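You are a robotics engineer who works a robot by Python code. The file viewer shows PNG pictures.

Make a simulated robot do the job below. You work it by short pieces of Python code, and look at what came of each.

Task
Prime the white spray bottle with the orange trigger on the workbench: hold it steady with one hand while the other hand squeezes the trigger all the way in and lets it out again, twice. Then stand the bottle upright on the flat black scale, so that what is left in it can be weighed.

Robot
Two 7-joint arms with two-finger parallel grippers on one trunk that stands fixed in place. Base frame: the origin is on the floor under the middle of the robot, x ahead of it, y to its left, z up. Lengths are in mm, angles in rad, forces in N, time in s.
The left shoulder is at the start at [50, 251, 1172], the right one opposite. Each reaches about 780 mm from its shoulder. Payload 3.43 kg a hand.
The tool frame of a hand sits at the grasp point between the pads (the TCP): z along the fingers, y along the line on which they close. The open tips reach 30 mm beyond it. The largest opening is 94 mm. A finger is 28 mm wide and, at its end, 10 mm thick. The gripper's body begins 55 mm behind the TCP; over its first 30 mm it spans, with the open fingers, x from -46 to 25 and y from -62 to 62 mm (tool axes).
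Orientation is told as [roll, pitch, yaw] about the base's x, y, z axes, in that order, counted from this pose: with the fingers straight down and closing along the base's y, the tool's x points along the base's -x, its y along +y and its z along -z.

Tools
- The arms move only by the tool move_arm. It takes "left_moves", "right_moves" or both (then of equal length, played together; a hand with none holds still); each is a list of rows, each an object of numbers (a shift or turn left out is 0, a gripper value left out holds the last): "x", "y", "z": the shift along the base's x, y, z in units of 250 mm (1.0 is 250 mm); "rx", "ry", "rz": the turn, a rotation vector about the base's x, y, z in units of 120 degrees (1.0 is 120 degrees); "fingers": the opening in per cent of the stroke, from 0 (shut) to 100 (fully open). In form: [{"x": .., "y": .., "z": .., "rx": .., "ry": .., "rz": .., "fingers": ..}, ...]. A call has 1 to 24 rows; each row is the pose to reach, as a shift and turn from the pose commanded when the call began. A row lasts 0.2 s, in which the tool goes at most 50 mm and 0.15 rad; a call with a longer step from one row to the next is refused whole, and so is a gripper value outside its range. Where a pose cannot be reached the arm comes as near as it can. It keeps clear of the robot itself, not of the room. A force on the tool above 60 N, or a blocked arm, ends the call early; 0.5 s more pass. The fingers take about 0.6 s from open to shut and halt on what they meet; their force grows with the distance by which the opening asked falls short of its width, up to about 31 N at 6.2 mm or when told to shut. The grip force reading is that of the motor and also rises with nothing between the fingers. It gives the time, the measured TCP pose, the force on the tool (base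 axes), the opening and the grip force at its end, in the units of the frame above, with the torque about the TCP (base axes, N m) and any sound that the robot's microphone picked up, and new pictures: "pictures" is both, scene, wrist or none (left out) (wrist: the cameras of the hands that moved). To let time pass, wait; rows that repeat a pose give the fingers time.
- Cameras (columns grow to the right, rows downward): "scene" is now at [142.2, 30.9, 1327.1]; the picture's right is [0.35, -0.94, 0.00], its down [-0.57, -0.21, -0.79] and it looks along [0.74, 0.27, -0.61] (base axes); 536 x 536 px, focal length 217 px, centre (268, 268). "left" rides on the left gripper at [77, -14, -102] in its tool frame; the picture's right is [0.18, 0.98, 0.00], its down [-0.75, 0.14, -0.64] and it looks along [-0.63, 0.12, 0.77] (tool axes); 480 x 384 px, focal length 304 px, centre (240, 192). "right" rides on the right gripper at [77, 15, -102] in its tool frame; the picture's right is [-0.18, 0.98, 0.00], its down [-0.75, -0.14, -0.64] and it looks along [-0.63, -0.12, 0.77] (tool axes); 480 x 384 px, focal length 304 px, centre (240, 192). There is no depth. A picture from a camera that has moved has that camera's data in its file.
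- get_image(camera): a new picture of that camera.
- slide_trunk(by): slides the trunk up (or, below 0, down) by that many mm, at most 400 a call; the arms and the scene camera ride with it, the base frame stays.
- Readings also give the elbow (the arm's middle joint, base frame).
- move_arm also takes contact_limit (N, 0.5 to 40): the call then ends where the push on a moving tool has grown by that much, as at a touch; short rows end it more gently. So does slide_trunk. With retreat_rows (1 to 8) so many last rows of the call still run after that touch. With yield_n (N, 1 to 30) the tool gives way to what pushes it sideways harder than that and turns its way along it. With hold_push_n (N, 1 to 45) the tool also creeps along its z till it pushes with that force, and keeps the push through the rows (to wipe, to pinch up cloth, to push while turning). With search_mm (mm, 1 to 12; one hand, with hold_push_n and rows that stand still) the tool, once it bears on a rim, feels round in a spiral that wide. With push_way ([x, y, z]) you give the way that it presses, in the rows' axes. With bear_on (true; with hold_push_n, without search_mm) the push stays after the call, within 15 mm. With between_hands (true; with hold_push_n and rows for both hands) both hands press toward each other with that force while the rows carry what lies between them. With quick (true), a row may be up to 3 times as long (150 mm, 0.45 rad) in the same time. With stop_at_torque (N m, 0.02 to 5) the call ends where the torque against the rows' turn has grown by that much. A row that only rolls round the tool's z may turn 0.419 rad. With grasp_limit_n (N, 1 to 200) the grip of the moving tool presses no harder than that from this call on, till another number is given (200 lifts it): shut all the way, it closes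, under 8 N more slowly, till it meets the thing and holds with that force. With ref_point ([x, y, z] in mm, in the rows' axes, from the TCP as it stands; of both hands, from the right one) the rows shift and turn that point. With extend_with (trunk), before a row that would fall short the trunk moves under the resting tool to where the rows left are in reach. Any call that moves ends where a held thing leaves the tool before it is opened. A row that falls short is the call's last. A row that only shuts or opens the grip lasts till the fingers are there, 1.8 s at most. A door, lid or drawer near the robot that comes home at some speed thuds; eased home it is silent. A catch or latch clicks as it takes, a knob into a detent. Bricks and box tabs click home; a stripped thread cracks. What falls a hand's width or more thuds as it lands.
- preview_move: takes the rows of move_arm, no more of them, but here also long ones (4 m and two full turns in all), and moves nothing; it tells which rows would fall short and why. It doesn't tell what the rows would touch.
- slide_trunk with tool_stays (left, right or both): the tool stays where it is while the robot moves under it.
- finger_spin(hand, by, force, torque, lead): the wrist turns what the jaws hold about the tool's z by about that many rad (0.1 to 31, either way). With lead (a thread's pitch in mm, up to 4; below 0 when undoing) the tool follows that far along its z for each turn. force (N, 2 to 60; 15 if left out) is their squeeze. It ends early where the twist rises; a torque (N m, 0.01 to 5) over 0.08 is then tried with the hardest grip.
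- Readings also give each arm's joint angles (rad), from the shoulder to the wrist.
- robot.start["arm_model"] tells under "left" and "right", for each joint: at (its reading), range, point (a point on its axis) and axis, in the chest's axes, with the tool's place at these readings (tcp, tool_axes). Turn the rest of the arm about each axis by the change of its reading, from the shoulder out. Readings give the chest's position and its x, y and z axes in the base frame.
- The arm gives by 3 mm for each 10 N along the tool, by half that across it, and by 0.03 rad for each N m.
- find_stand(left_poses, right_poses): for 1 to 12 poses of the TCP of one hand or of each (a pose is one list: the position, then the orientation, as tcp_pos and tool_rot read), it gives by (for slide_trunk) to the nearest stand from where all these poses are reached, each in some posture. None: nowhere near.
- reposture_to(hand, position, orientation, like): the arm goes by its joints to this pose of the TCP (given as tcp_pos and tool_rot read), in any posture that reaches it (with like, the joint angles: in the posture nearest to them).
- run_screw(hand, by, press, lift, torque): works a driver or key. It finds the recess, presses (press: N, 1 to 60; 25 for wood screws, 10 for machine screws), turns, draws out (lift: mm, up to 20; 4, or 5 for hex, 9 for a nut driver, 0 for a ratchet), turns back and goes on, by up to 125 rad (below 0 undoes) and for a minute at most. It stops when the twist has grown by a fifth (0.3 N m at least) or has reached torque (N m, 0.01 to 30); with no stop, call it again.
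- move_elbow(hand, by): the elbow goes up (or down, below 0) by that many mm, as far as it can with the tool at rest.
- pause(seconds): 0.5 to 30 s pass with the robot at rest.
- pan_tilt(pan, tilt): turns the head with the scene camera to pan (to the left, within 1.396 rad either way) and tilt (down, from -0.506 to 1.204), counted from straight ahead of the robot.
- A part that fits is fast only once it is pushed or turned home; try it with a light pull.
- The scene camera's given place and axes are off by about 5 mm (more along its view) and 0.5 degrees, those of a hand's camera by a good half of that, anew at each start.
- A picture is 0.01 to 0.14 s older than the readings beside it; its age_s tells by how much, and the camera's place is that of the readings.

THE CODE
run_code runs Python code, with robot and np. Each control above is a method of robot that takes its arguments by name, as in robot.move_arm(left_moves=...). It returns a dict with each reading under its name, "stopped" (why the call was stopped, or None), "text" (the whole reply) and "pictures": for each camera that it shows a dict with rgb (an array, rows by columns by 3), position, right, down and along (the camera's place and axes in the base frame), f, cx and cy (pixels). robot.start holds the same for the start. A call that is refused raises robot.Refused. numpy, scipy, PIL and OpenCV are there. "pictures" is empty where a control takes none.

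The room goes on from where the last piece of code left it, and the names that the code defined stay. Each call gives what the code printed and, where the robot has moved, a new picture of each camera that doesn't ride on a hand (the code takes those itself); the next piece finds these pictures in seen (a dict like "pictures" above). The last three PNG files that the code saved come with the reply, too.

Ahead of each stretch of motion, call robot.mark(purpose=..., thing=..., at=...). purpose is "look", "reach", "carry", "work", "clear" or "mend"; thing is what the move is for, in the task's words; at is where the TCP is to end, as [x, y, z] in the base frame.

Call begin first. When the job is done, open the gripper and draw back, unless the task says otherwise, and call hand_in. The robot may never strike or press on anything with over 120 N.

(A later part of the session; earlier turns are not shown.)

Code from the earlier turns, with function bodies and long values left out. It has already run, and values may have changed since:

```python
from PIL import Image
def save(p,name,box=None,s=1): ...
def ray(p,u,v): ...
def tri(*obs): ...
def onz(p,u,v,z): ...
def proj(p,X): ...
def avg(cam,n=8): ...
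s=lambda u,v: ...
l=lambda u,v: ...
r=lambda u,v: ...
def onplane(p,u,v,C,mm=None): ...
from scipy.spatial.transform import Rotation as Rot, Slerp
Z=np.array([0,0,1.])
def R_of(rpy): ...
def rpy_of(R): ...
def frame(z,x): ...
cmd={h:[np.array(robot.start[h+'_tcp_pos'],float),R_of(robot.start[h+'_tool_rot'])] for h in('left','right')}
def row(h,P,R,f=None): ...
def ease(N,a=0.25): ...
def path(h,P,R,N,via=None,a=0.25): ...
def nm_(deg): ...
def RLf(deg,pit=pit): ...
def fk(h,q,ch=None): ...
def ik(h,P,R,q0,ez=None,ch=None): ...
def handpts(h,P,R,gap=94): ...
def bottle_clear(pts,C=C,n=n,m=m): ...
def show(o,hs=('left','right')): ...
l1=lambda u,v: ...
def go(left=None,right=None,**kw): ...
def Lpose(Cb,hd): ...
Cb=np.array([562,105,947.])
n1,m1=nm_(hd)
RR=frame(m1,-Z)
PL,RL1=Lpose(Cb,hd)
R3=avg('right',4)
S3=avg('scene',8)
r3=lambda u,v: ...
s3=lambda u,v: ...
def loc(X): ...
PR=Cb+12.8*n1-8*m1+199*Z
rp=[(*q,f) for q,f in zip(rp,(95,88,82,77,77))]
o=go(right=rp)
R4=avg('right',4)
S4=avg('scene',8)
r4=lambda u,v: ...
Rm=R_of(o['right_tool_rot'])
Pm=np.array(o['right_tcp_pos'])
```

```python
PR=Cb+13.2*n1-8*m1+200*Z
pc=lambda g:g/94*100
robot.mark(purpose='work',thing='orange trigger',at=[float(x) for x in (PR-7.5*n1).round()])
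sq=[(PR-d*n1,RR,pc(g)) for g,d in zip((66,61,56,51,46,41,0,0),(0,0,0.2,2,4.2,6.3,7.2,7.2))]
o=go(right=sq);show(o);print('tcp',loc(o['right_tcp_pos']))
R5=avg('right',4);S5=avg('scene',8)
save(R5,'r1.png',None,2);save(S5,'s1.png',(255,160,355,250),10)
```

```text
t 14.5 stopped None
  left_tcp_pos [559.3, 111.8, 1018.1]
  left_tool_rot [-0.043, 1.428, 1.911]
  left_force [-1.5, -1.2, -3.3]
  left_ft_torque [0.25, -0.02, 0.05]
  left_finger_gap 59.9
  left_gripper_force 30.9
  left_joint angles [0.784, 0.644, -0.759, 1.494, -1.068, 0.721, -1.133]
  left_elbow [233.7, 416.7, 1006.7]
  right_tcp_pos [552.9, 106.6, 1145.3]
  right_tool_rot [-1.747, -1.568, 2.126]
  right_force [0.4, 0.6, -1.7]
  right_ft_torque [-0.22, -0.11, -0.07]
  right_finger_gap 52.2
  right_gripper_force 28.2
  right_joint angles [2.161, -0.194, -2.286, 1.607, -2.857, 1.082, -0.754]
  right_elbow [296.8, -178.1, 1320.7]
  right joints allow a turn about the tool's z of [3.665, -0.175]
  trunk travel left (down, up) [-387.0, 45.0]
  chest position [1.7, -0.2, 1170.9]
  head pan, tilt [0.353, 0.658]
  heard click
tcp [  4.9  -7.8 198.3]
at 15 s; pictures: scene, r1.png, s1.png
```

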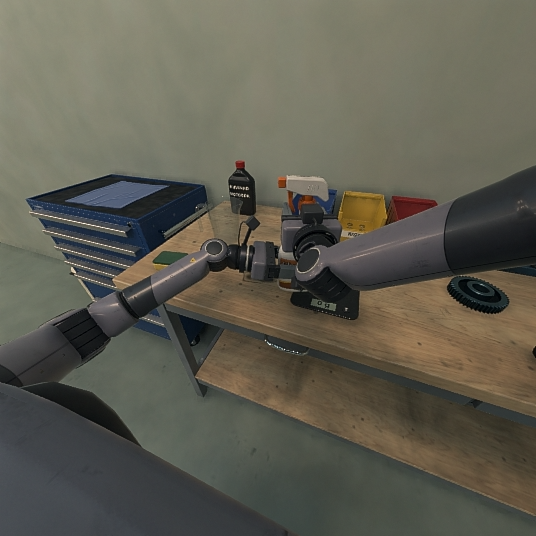

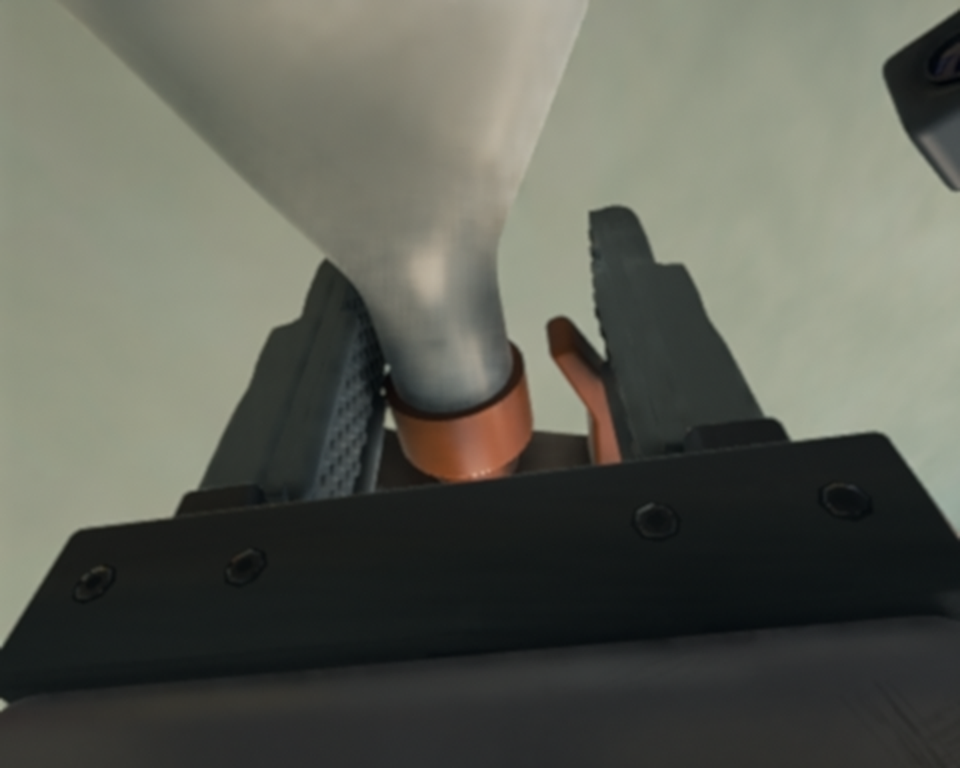

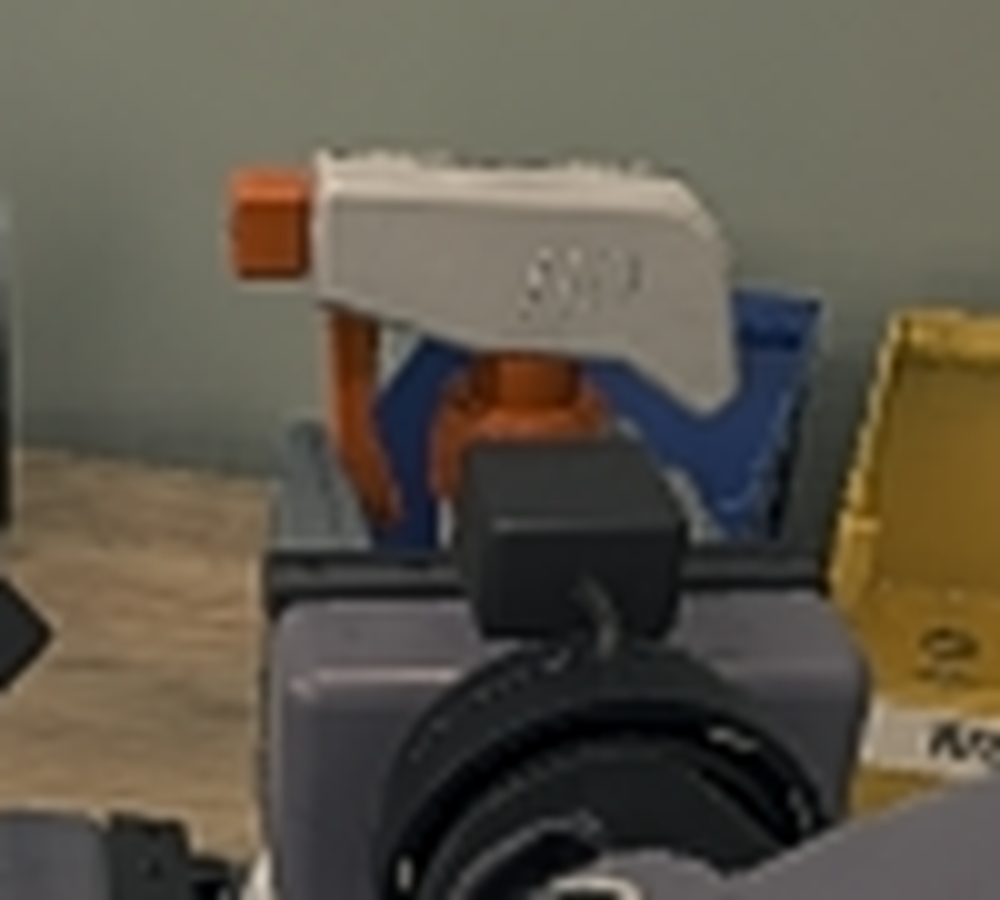

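```python
print(o['text'][-200:])
print(loc(onplane(R5,561/2,338/2,Cb,m1)),loc(onplane(R5,523/2,362/2,Cb,m1)),loc(onplane(R5,385/2,390/2,Cb,m1)))
a=Image.fromarray(R4['rgb'].astype(np.uint8)).crop((160,130,350,250)).resize((950,600),Image.LANCZOS)
b=Image.fromarray(R5['rgb'].astype(np.uint8)).crop((160,130,350,250)).resize((950,600),Image.LANCZOS)
im=Image.new('RGB',(950,1200));im.paste(a,(0,0));im.paste(b,(0,600));im.save('r1.png')
L5=avg('left',2);save(L5,'l1.png',None,2)
```

```text
unk travel left (down, up): [-387.0, 45.0]
chest position: [1.7, -0.2, 1170.9]
chest axes: [[1.0, 0.0, -0.0007], [0.0, 1.0, -0.0001], [0.0007, 0.0001, 1.0]]
head pan, tilt: [0.353, 0.658]
heard: click
[ 22.6  -0.  202.6] [ 13.4  -0.  207.8] [-20.    0.  210.3]
at 15 s; pictures: r1.png, l1.png
```

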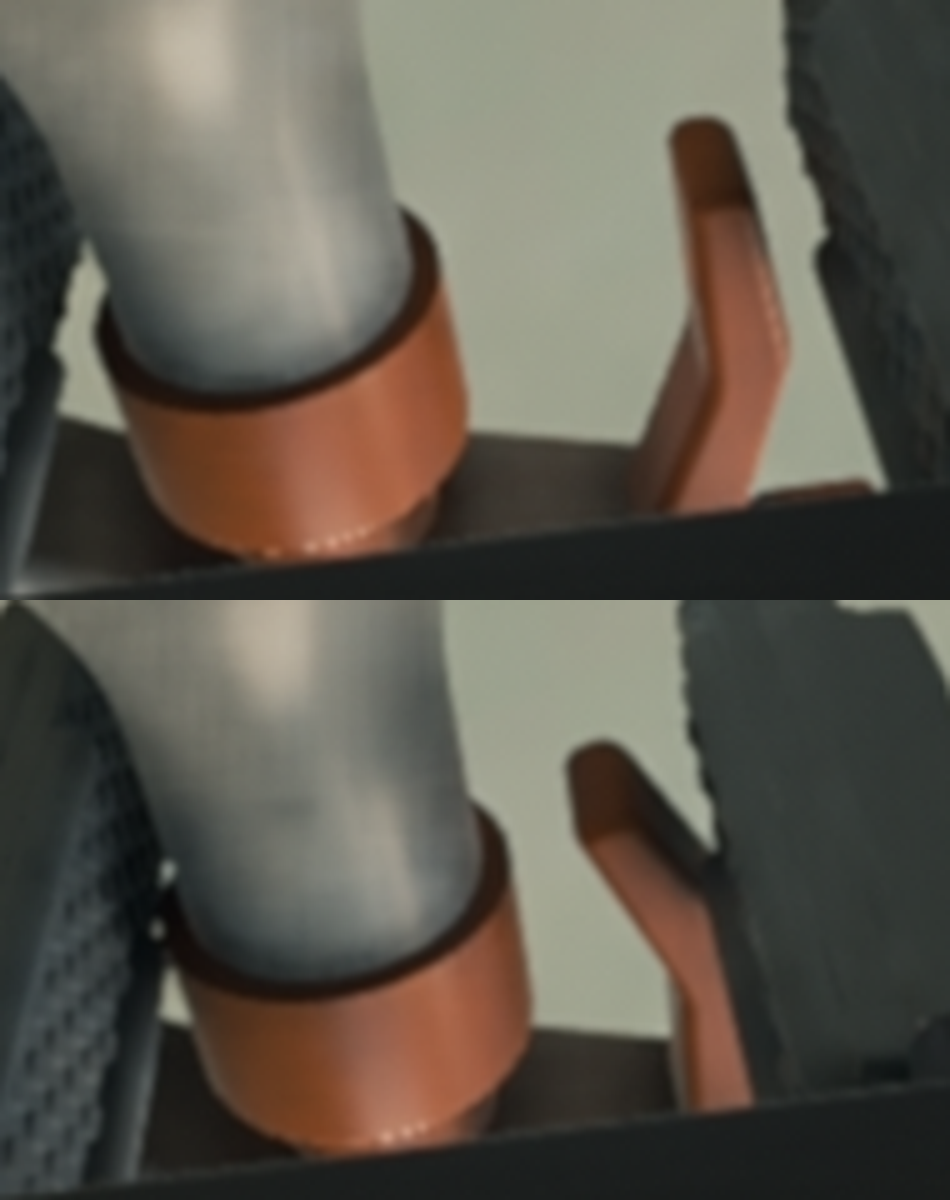

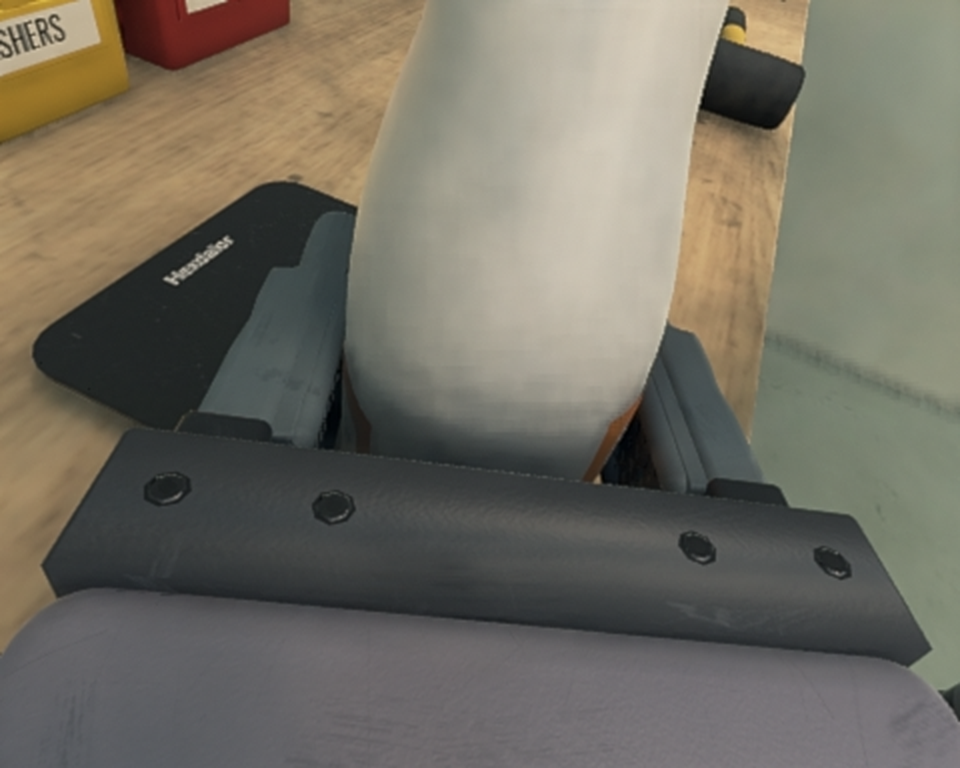

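```python
o=go(right=[(PR-6.5*n1,RR,0)],grasp_limit_n=19);show(o,('right',))
R6=avg('right',4)
b2=Image.fromarray(R6['rgb'].astype(np.uint8)).crop((160,130,350,250)).resize((950,600),Image.LANCZOS)
im=Image.new('RGB',(950,1200));im.paste(b,(0,0));im.paste(b2,(0,600));im.save('r1.png')
```

```text
t 15.2 stopped None
  right_tcp_pos [552.1, 108.1, 1145.1]
  right_tool_rot [-1.521, -1.566, 1.9]
  right_force [3.1, -0.5, -3.4]
  right_ft_torque [-0.29, -0.13, 0.02]
  right_finger_gap 52.8
  right_gripper_force 19.3
  right_joint angles [2.161, -0.195, -2.285, 1.606, -2.854, 1.08, -0.756]
  right_elbow [296.2, -181.0, 1320.0]
  right joints allow a turn about the tool's z of [3.665, -0.175]
  trunk travel left (down, up) [-387.0, 45.0]
  chest position [1.8, -0.2, 1170.9]
  head pan, tilt [0.353, 0.658]
at 15 s; pictures: scene, r1.png
```

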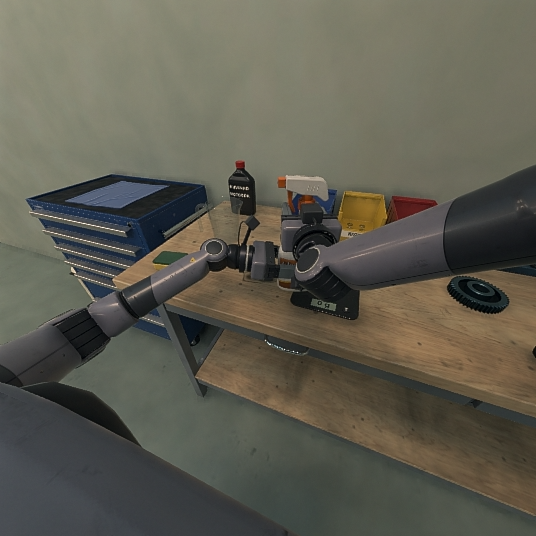

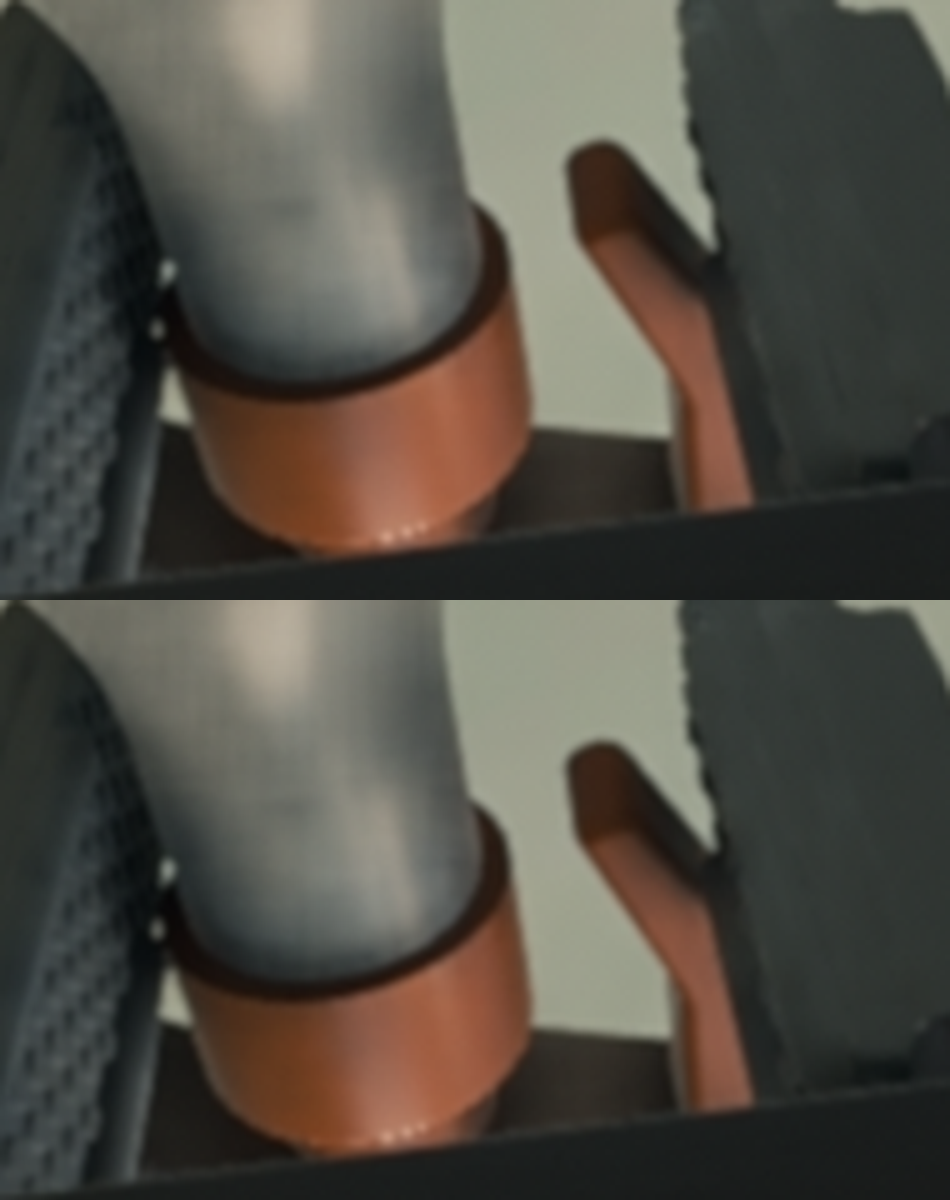

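```python
rel=[(PR-d*n1,RR,pc(g)) for g,d in zip((54,58,63,71,71),(5.8,4.8,3,0.8,0))]
o=go(right=rel,grasp_limit_n=200);show(o);print('tcp',loc(o['right_tcp_pos']))
R7=avg('right',4)
def cr(p):return Image.fromarray(p['rgb'].astype(np.uint8)).crop((160,130,350,250)).resize((950,600),Image.LANCZOS)
def two(p,q):
    im=Image.new('RGB',(950,1200));im.paste(cr(p),(0,0));im.paste(cr(q),(0,600));im.save('r1.png')
two(R4,R7)
```

```text
t 16.6 stopped None
  left_tcp_pos [561.0, 113.8, 1016.0]
  left_tool_rot [0.023, 1.435, 1.979]
  left_force [-0.1, 2.2, -8.2]
  left_ft_torque [-0.05, 0.12, 0.04]
  left_finger_gap 59.9
  left_gripper_force 30.9
  left_joint angles [0.777, 0.639, -0.754, 1.487, -1.058, 0.723, -1.14]
  left_elbow [233.5, 414.5, 1004.0]
  right_tcp_pos [548.2, 114.1, 1148.0]
  right_tool_rot [-0.83, -1.569, 1.214]
  right_force [0.4, -2.1, 0.4]
  right_ft_torque [-0.01, -0.01, -0.03]
  right_finger_gap 70.7
  right_gripper_force 0.8
  right_joint angles [2.162, -0.206, -2.274, 1.6, -2.845, 1.08, -0.761]
  right_elbow [296.1, -172.9, 1320.1]
  right joints allow a turn about the tool's z of [3.84, -0.175]
  trunk travel left (down, up) [-387.0, 45.0]
  chest position [1.8, -0.1, 1170.9]
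  head pan, tilt [0.353, 0.658]
tcp [ 13.6  -9.4 201. ]
at 17 s; pictures: scene, r1.png
```

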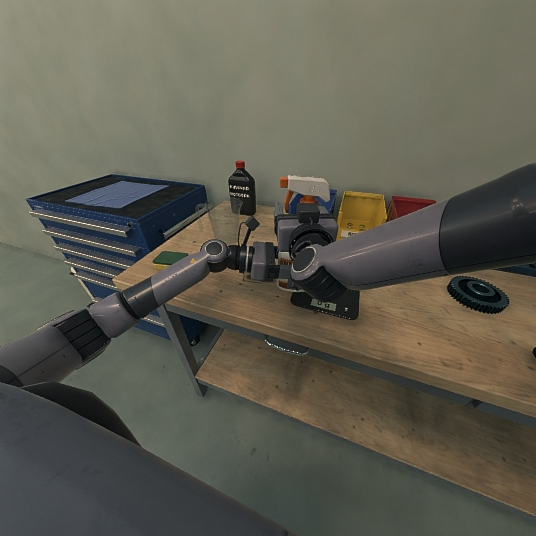

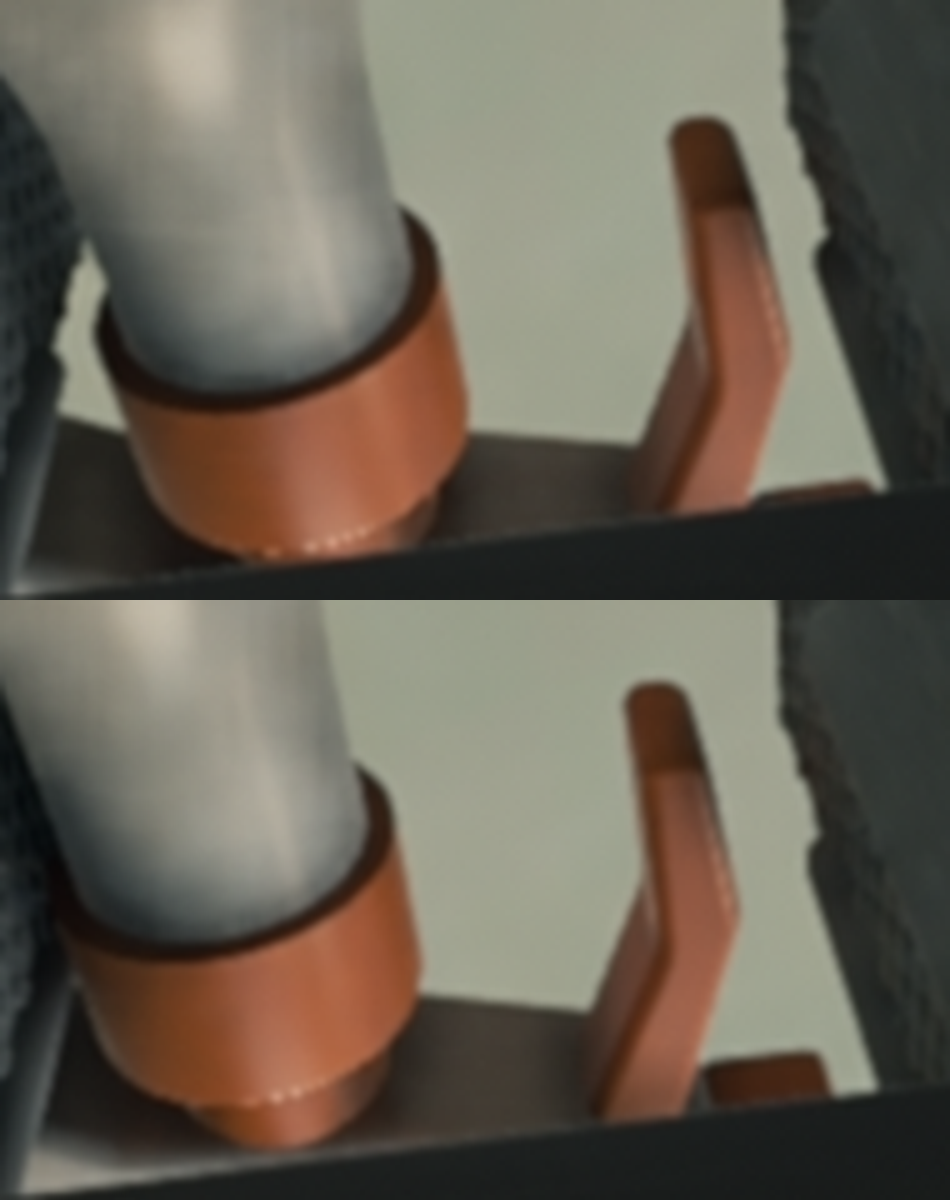

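```python
c=lambda p,u,v:(p,160+u/5,130+v/5)
for k,a,b_ in [('tip',(710,165),(665,728-600)),('collar back',(96,330),(52,885-600)),('collar front',(440,255),(395,812-600))]:
    print(k,loc(onplane(*c(R4,*a),Cb,m1)),loc(onplane(*c(R7,*b_),Cb+2*m1,m1)))
S7=avg('scene',8);L7=avg('left',4)
im=Image.new('RGB',(1120,1120))
for i,p in enumerate((S4,S7)): im.paste(Image.fromarray(p['rgb'].astype(np.uint8)).crop((262,160,332,300)).resize((560,1120),Image.LANCZOS),(560*i,0))
im.save('s1.png');save(L7,'l1.png',None,2);save(R7,'r1.png',None,2)
print(Rot.from_matrix(R_of(o['left_tool_rot'])@RL1.T).as_rotvec()@np.column_stack([n1,m1,Z])*57.3,loc(o['left_tcp_pos']))
```

```text
tip [ 40.8   0.  199.9] [ 36.3   2.  200. ]
collar back [-17.7   0.  208.2] [-22.6   2.  207.1]
collar front [ 16.   -0.  205.3] [ 11.2   2.  204.6]
[ 0.18 -0.22  0.08] [ 8.5  2.4 69. ]
at 17 s; pictures: s1.png, l1.png, r1.png
```

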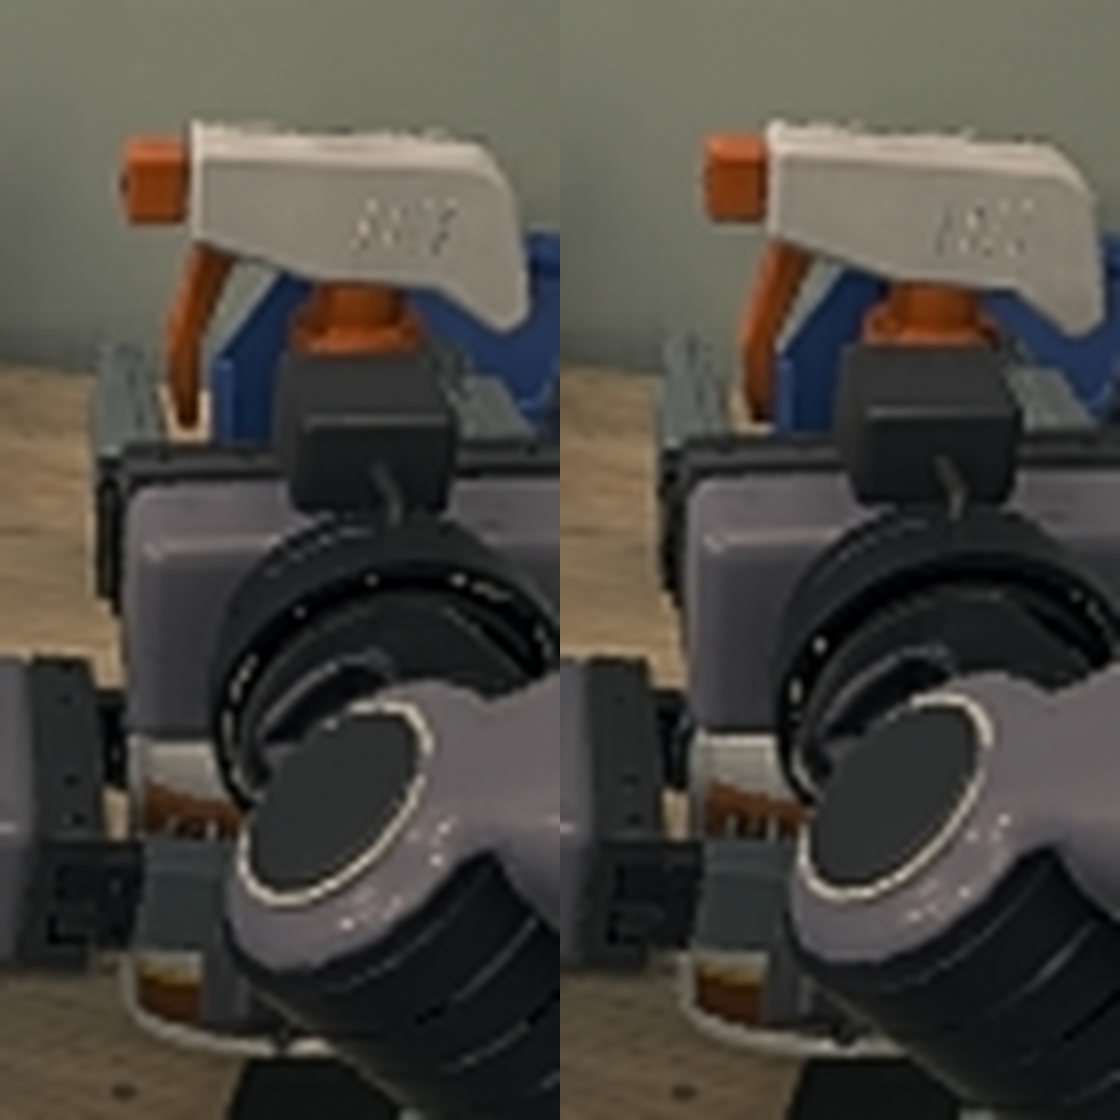

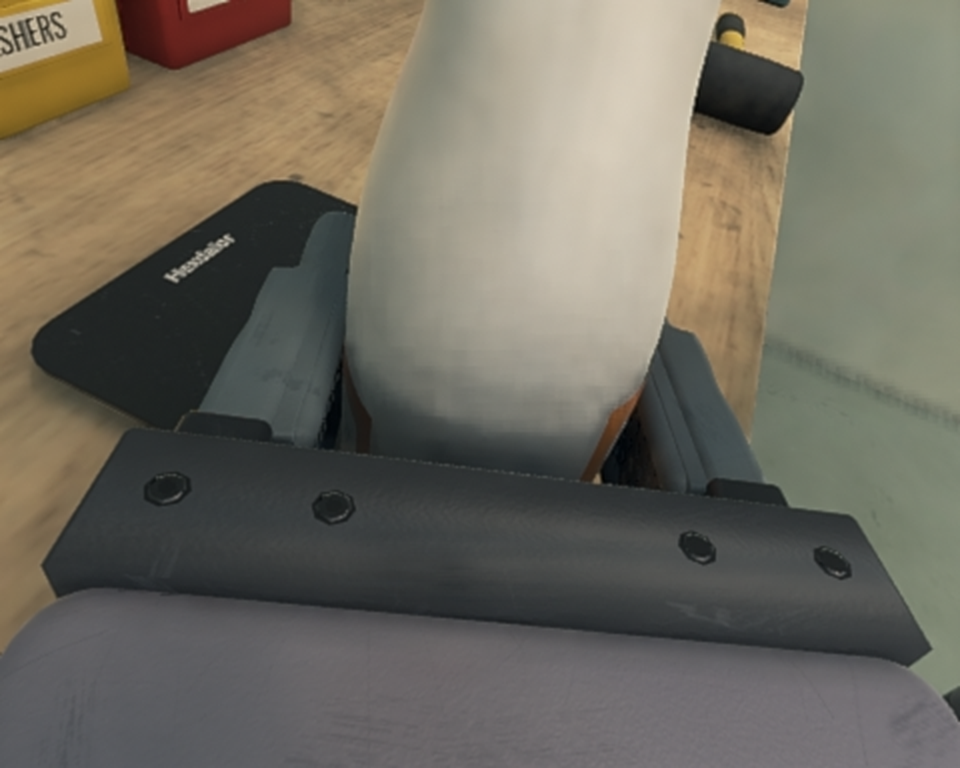

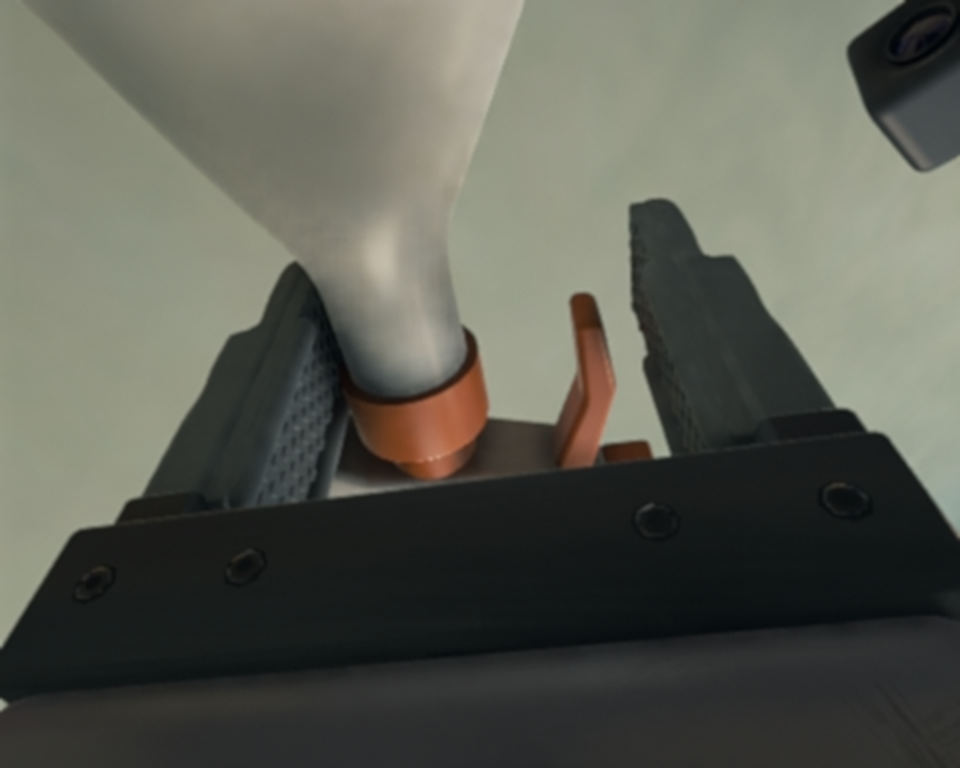

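```python
PR=Cb+13.2*n1-7*m1+198.5*Z
robot.mark(purpose='work',thing='orange trigger',at=[float(x) for x in (PR-5.5*n1).round()])
sq=[(PR-d*n1,RR,pc(g)) for g,d in zip((66,61,56,51,46,0,0),(1.5,3,4,5,5.5,5.5,5.5))]
o=go(right=sq);show(o);print('tcp',loc(o['right_tcp_pos']))
R8=avg('right',4);two(R5,R8)
```

```text
t 18.6 stopped None
  left_tcp_pos [559.6, 113.8, 1017.7]
  left_tool_rot [0.069, 1.432, 2.02]
  left_force [1.3, 3.2, -7.8]
  left_mean force [1.26, 3.04, -7.19]
  left_ft_torque [-0.11, 0.28, -0.06]
  left_finger_gap 59.9
  left_gripper_force 30.9
  left_joint angles [0.78, 0.641, -0.754, 1.484, -1.056, 0.728, -1.133]
  left_elbow [235.6, 418.0, 1006.2]
  right_tcp_pos [552.3, 108.2, 1145.8]
  right_tool_rot [-1.124, -1.564, 1.51]
  right_force [-1.7, -3.8, 0.1]
  right_mean force [-1.15, -2.98, -0.24]
  right_ft_torque [-0.22, -0.11, 0.09]
  right_finger_gap 50.2
  right_gripper_force 30.4
  right_joint angles [2.159, -0.194, -2.283, 1.606, -2.857, 1.077, -0.759]
  right_elbow [296.5, -175.8, 1322.1]
  right joints allow a turn about the tool's z of [3.665, -0.175]
  trunk travel left (down, up) [-387.0, 45.0]
  chest position [1.8, -0.2, 1170.9]
  head pan, tilt [0.353, 0.658]
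  heard click
tcp [  6.6  -7.8 198.8]
at 19 s; pictures: scene, r1.png
```

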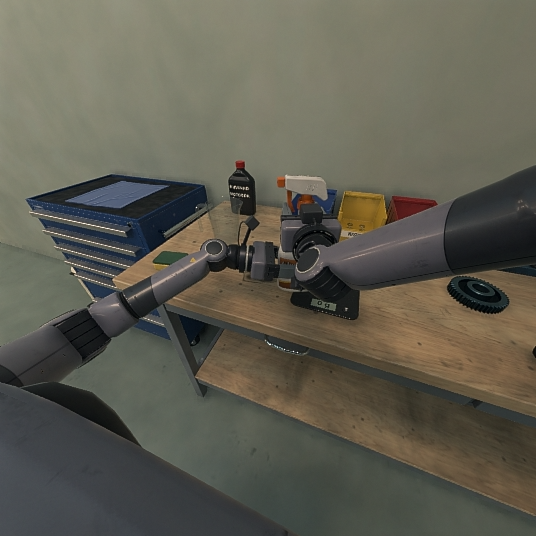

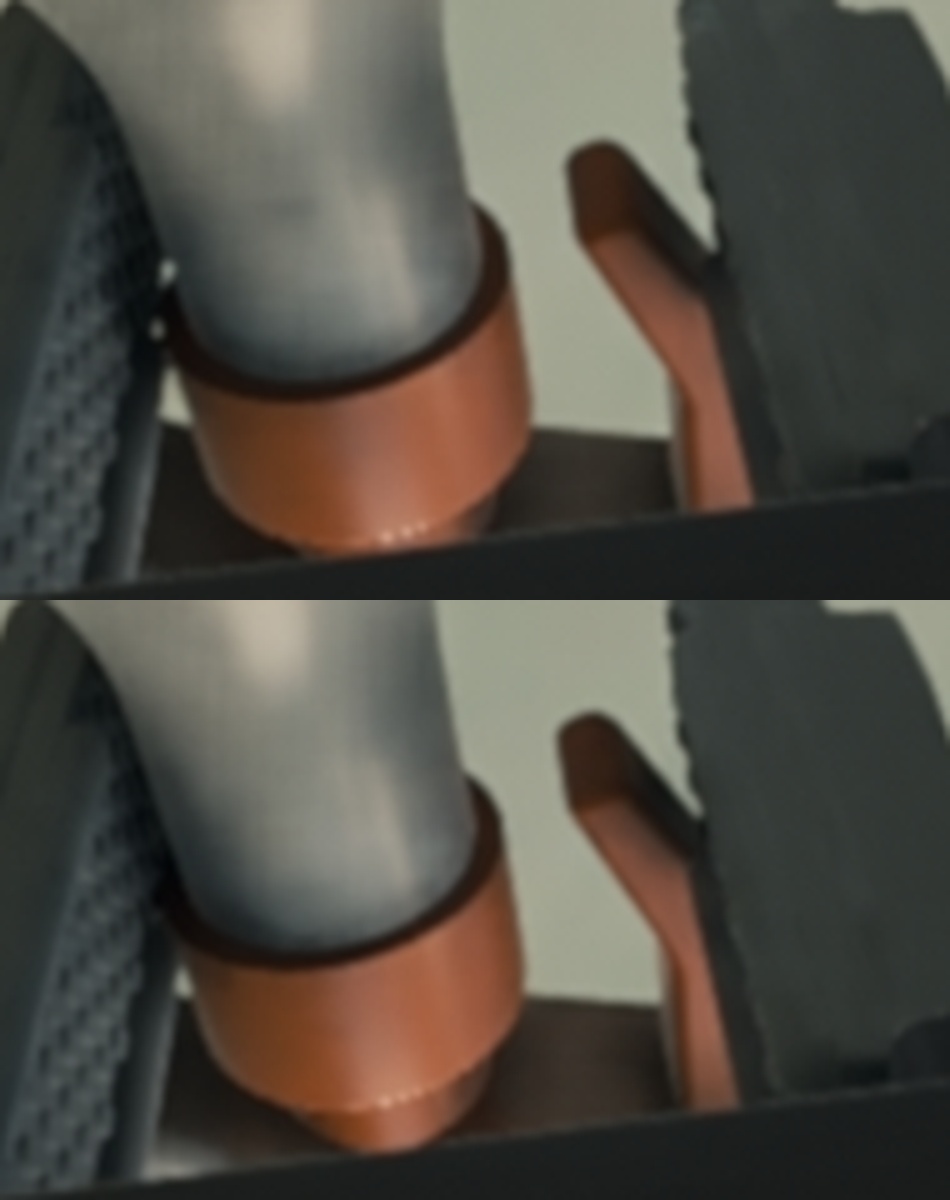

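```python
rel=[(PR-d*n1,RR,pc(g)) for g,d in zip((51,55,59,65,76,76),(4.8,3,1.4,0.8,1.5,1.5))]
o=go(right=rel);show(o);print('tcp',loc(o['right_tcp_pos']))
R9=avg('right',4);two(R4,R9)
PRo=np.array([430,-130,1150.]);RRo=frame(nm_(10)[1]*np.cos(.45)-Z*np.sin(.45),-Z)
def retreat():
    P0=cmd['right'][0];P1=P0-150*m1;P2=P1+np.array([0,-60,0]);sl=Slerp([0,1],Rot.from_matrix([RR,RRo]));out=[]
    for t in ease(13,.35):
        t=min(t,1);X=(1-t)**3*P0+3*t*(1-t)**2*P1+3*t*t*(1-t)*P2+t**3*PRo
        out.append((X,sl(max(0,(t-.15)/.85)).as_matrix()))
    return out
rp=retreat();print([loc(q[0]) for q in rp])
print(robot.preview_move(right_moves=[row('right',*q) for q in rp])['text'])
```

```text
t 20.2 stopped None
  left_tcp_pos [559.5, 112.2, 1016.5]
  left_tool_rot [-0.013, 1.431, 1.942]
  left_force [-0.6, 0.5, -7.9]
  left_ft_torque [0.1, 0.04, -0.05]
  left_finger_gap 59.9
  left_gripper_force 31.0
  left_joint angles [0.78, 0.641, -0.756, 1.489, -1.063, 0.724, -1.138]
  left_elbow [235.6, 418.0, 1006.2]
  right_tcp_pos [550.0, 114.1, 1144.9]
  right_tool_rot [1.592, -1.567, -1.209]
  right_force [-0.4, 0.1, 0.1]
  right_ft_torque [0.01, 0.0, 0.04]
  right_finger_gap 76.2
  right_gripper_force 0.1
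  right_joint angles [2.154, -0.208, -2.276, 1.595, -2.848, 1.087, -0.759]
  right_elbow [297.7, -174.3, 1319.9]
  right joints allow a turn about the tool's z of [3.84, -0.175]
  trunk travel left (down, up) [-387.0, 45.0]
  chest position [1.7, -0.2, 1170.9]
  head pan, tilt [0.353, 0.658]
tcp [ 12.9  -7.7 197.9]
[array([ 11.7, -12.8, 198.5]), array([ 11.3, -29.3, 198.5]), array([  9.4, -54.4, 198.5]), array([  4.4, -85. , 198.5]), array([  -6.2, -117.1,  198.7]), array([ -21.9, -142.7,  198.9]), array([ -42.7, -162.7,  199.3]), array([ -68.8, -178.5,  199.9]), array([ -99.9, -191.1,  200.7]), array([-127.7, -199.7,  201.6]), array([-149.7, -205.7,  202.3]), array([-163.6, -209.2,  202.8]), array([-168.4, -210.4,  203. ])]
every row is in reach
at 20 s; pictures: scene, r1.png
```

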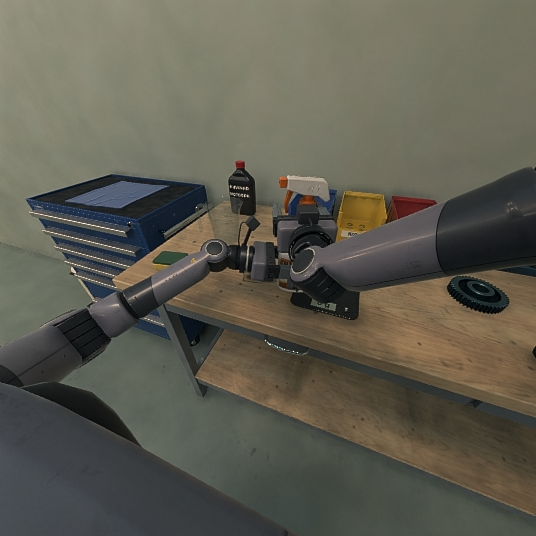

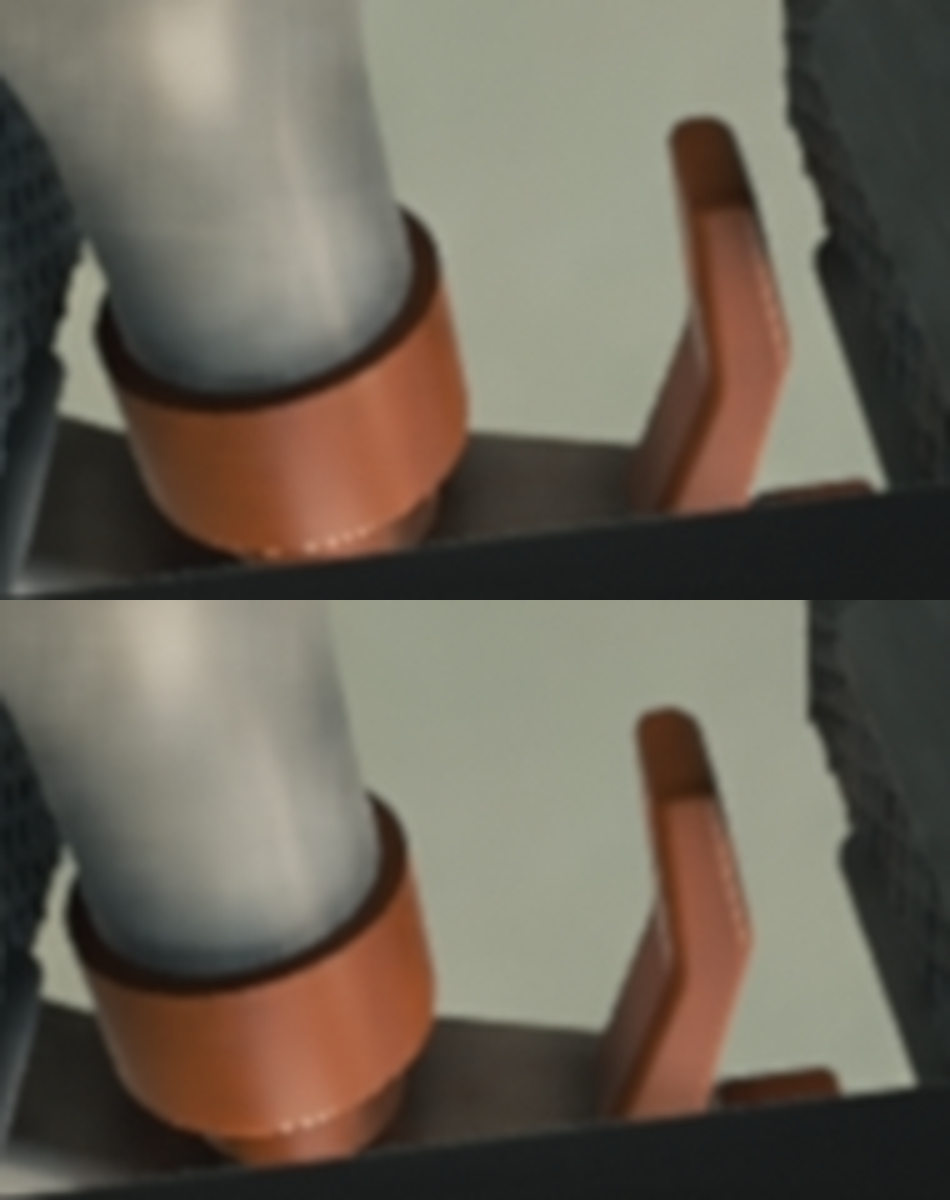

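```python
hd2=25;n2,m2=nm_(hd2);Cs=np.array([635,30,919.])
RL2=RLf(hd2,np.radians(7));PLs=Cs+8*n2+70*Z
lp=[tuple(cmd['left'])]*4+path('left',PLs+10*Z,RL2,9,via=np.array([PLs[0]-8,PLs[1]+8,1017]),a=.35)
rp=[(*q,f) for q,f in zip(retreat(),[86,92,98]+[100]*10)]
pv=robot.preview_move(left_moves=[row('left',*q) for q in lp+[(PLs-5*Z,RL2)]],right_moves=[row('right',*q) for q in rp+rp[-1:]])['text'];print(pv)
assert pv.startswith('every')
robot.mark(purpose='carry',thing='white spray bottle to the flat black scale',at=[float(x) for x in PLs.round()])
o=go(left=lp,right=rp);show(o);print(PLs)
S10=avg('scene',8);L10=avg('left',2)
save(S10,'s1.png',(250,160,400,330),6);save(L10,'l1.png',None,2)
```

```text
every row is in reach
t 23.9 stopped None
  left_tcp_pos [631.8, 37.4, 998.6]
  left_tool_rot [-0.022, 1.446, 1.981]
  left_force [-1.3, 0.2, -8.2]
  left_ft_torque [0.06, 0.04, 0.01]
  left_finger_gap 59.9
  left_gripper_force 30.7
  left_joint angles [0.929, 0.305, -0.798, 1.065, -1.105, 0.703, -1.271]
  left_elbow [289.8, 328.5, 1009.5]
  right_tcp_pos [429.3, -129.8, 1148.7]
  right_tool_rot [0.009, -1.12, 0.165]
  right_force [-0.1, -0.1, 0.3]
  right_ft_torque [-0.01, 0.0, 0.02]
  right_finger_gap 92.2
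  right_gripper_force 0.0
  right_joint angles [2.478, 0.63, -2.194, 2.447, -2.351, 1.124, -1.201]
  right_elbow [212.9, -411.8, 1360.5]
  left joints allow a turn about the tool's z of [1.745, -5.236]
  right joints allow a turn about the tool's z of [5.411, -2.269]
  trunk travel left (down, up) [-387.0, 45.0]
  chest position [1.8, -0.2, 1170.9]
  head pan, tilt [0.353, 0.658]
[631.62  37.25 989.  ]
at 24 s; pictures: scene, s1.png, l1.png
```

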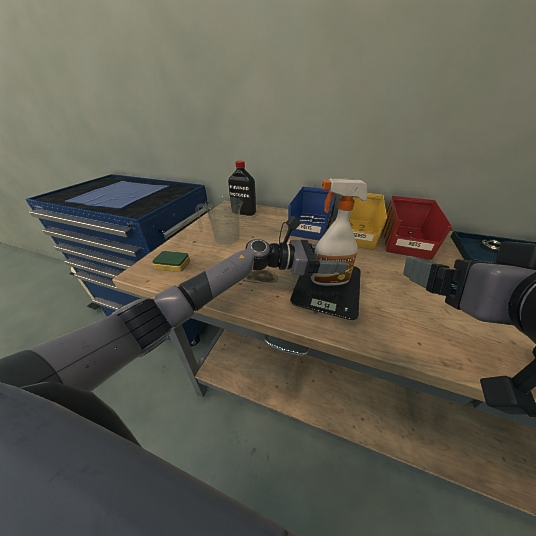

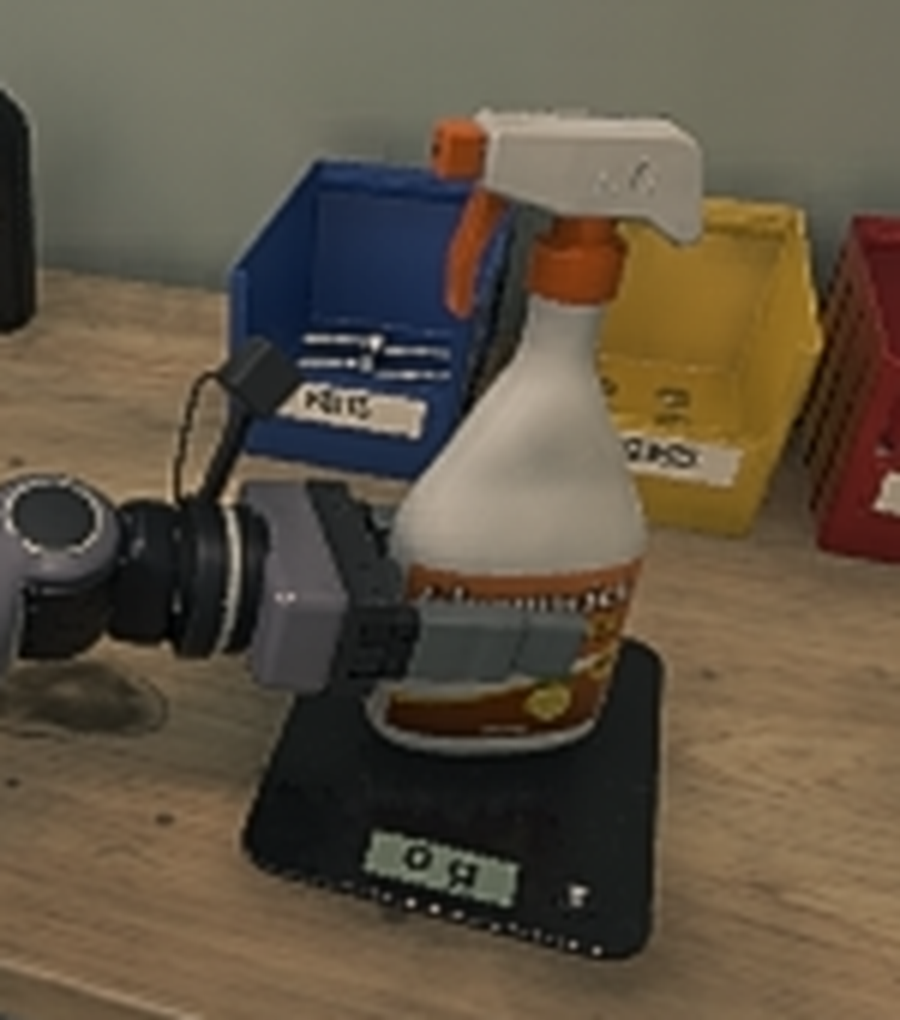

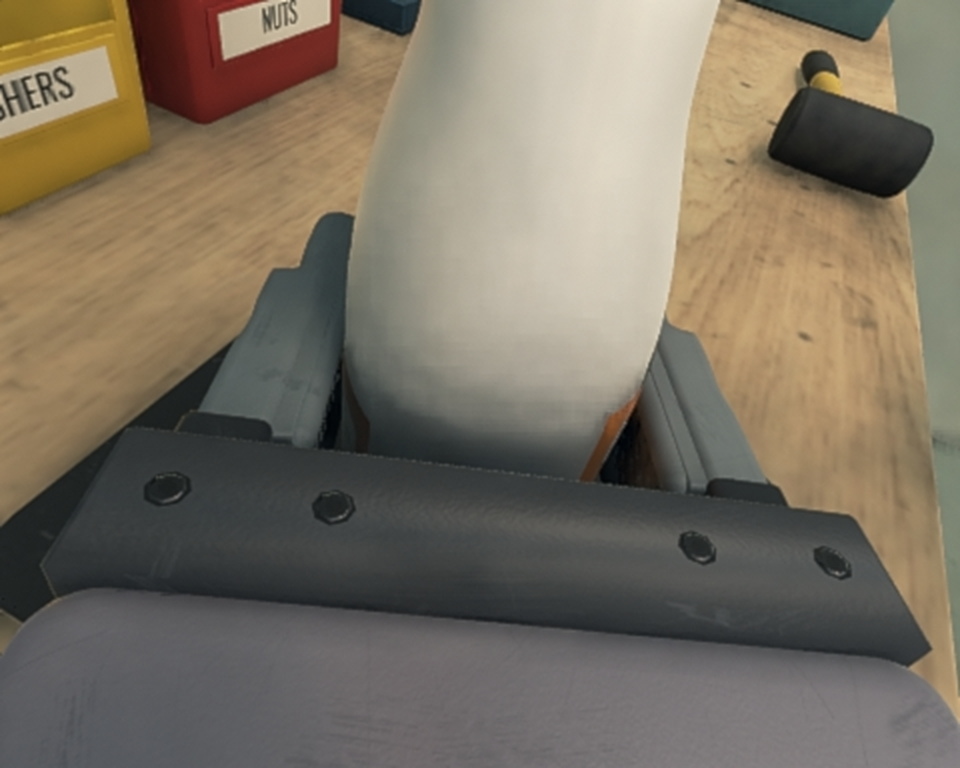

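```python
lp=[(PLs+dz*Z,RL2) for dz in(6,3,1,-0.5,-2,-3.5)]
o=go(left=lp,contact_limit=6);show(o,('left',))
S11=avg('scene',8);save(S11,'s1.png',(250,160,400,330),6)
```

```text
t 25.9 stopped stopped in row 6 (left hand): the force on the tool changed by as much as was asked; the commanded pose now lies on the row's line, as far along as the tool got
  left_tcp_pos [631.9, 37.4, 989.2]
  left_tool_rot [-0.022, 1.451, 1.981]
  left_force [0.1, -0.2, -2.6]
  left_ft_torque [0.08, -0.06, 0.03]
  left_finger_gap 59.9
  left_gripper_force 30.4
  left_joint angles [0.913, 0.29, -0.785, 1.037, -1.093, 0.712, -1.312]
  left_elbow [285.5, 323.5, 1005.3]
  left joints allow a turn about the tool's z of [1.745, -5.236]
  trunk travel left (down, up) [-387.0, 45.0]
  chest position [1.3, -0.3, 1170.9]
  head pan, tilt [0.353, 0.658]
  stopped in row 6 (left hand) the force on the tool changed by as much as was asked; the commanded pose now lies on the row's line, as far along as the tool got
at 26 s; pictures: scene, s1.png
```

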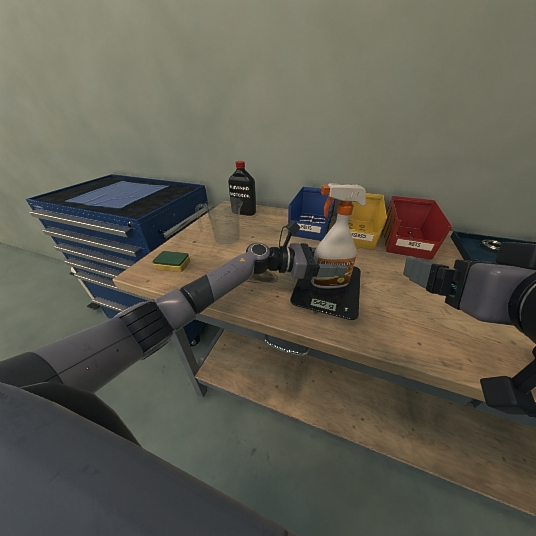

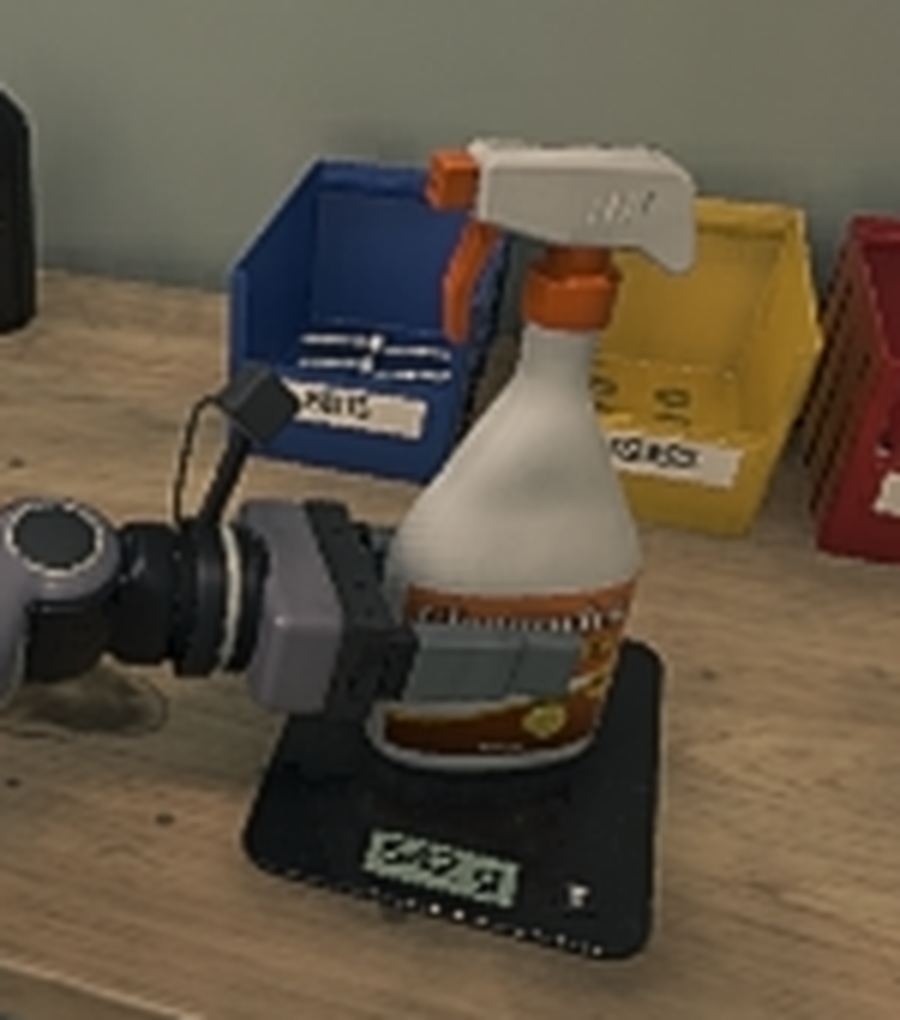

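```python
P0,Rr=cmd['left']
Pe=P0-165*Rr[:,2]+30*Z-25*m2
robot.mark(purpose='clear',thing='white spray bottle',at=[float(x) for x in Pe.round()])
lp=[(P0,Rr,100)]+[(*q,100) for q in path('left',Pe,Rr,8,via=P0-125*Rr[:,2],a=.4)]
o=go(left=lp);show(o,('left',))
S12=avg('scene',8);L12=avg('left',4)
save(S12,'s1.png',(250,160,400,330),6);save(L12,'l1.png',None,2)
```

```text
t 29.2 stopped None
  left_tcp_pos [540.6, 175.3, 1039.1]
  left_tool_rot [-0.014, 1.448, 1.989]
  left_force [0.1, 0.3, -0.1]
  left_ft_torque [0.02, -0.02, -0.01]
  left_finger_gap 93.8
  left_gripper_force 0.0
  left_joint angles [0.686, 0.806, -0.635, 1.606, -0.981, 0.745, -1.134]
  left_elbow [198.9, 460.8, 1017.2]
  left joints allow a turn about the tool's z of [1.92, -5.411]
  trunk travel left (down, up) [-387.0, 45.0]
  chest position [-0.4, -0.7, 1171.6]
  head pan, tilt [0.353, 0.658]
at 29 s; pictures: scene, s1.png, l1.png
```

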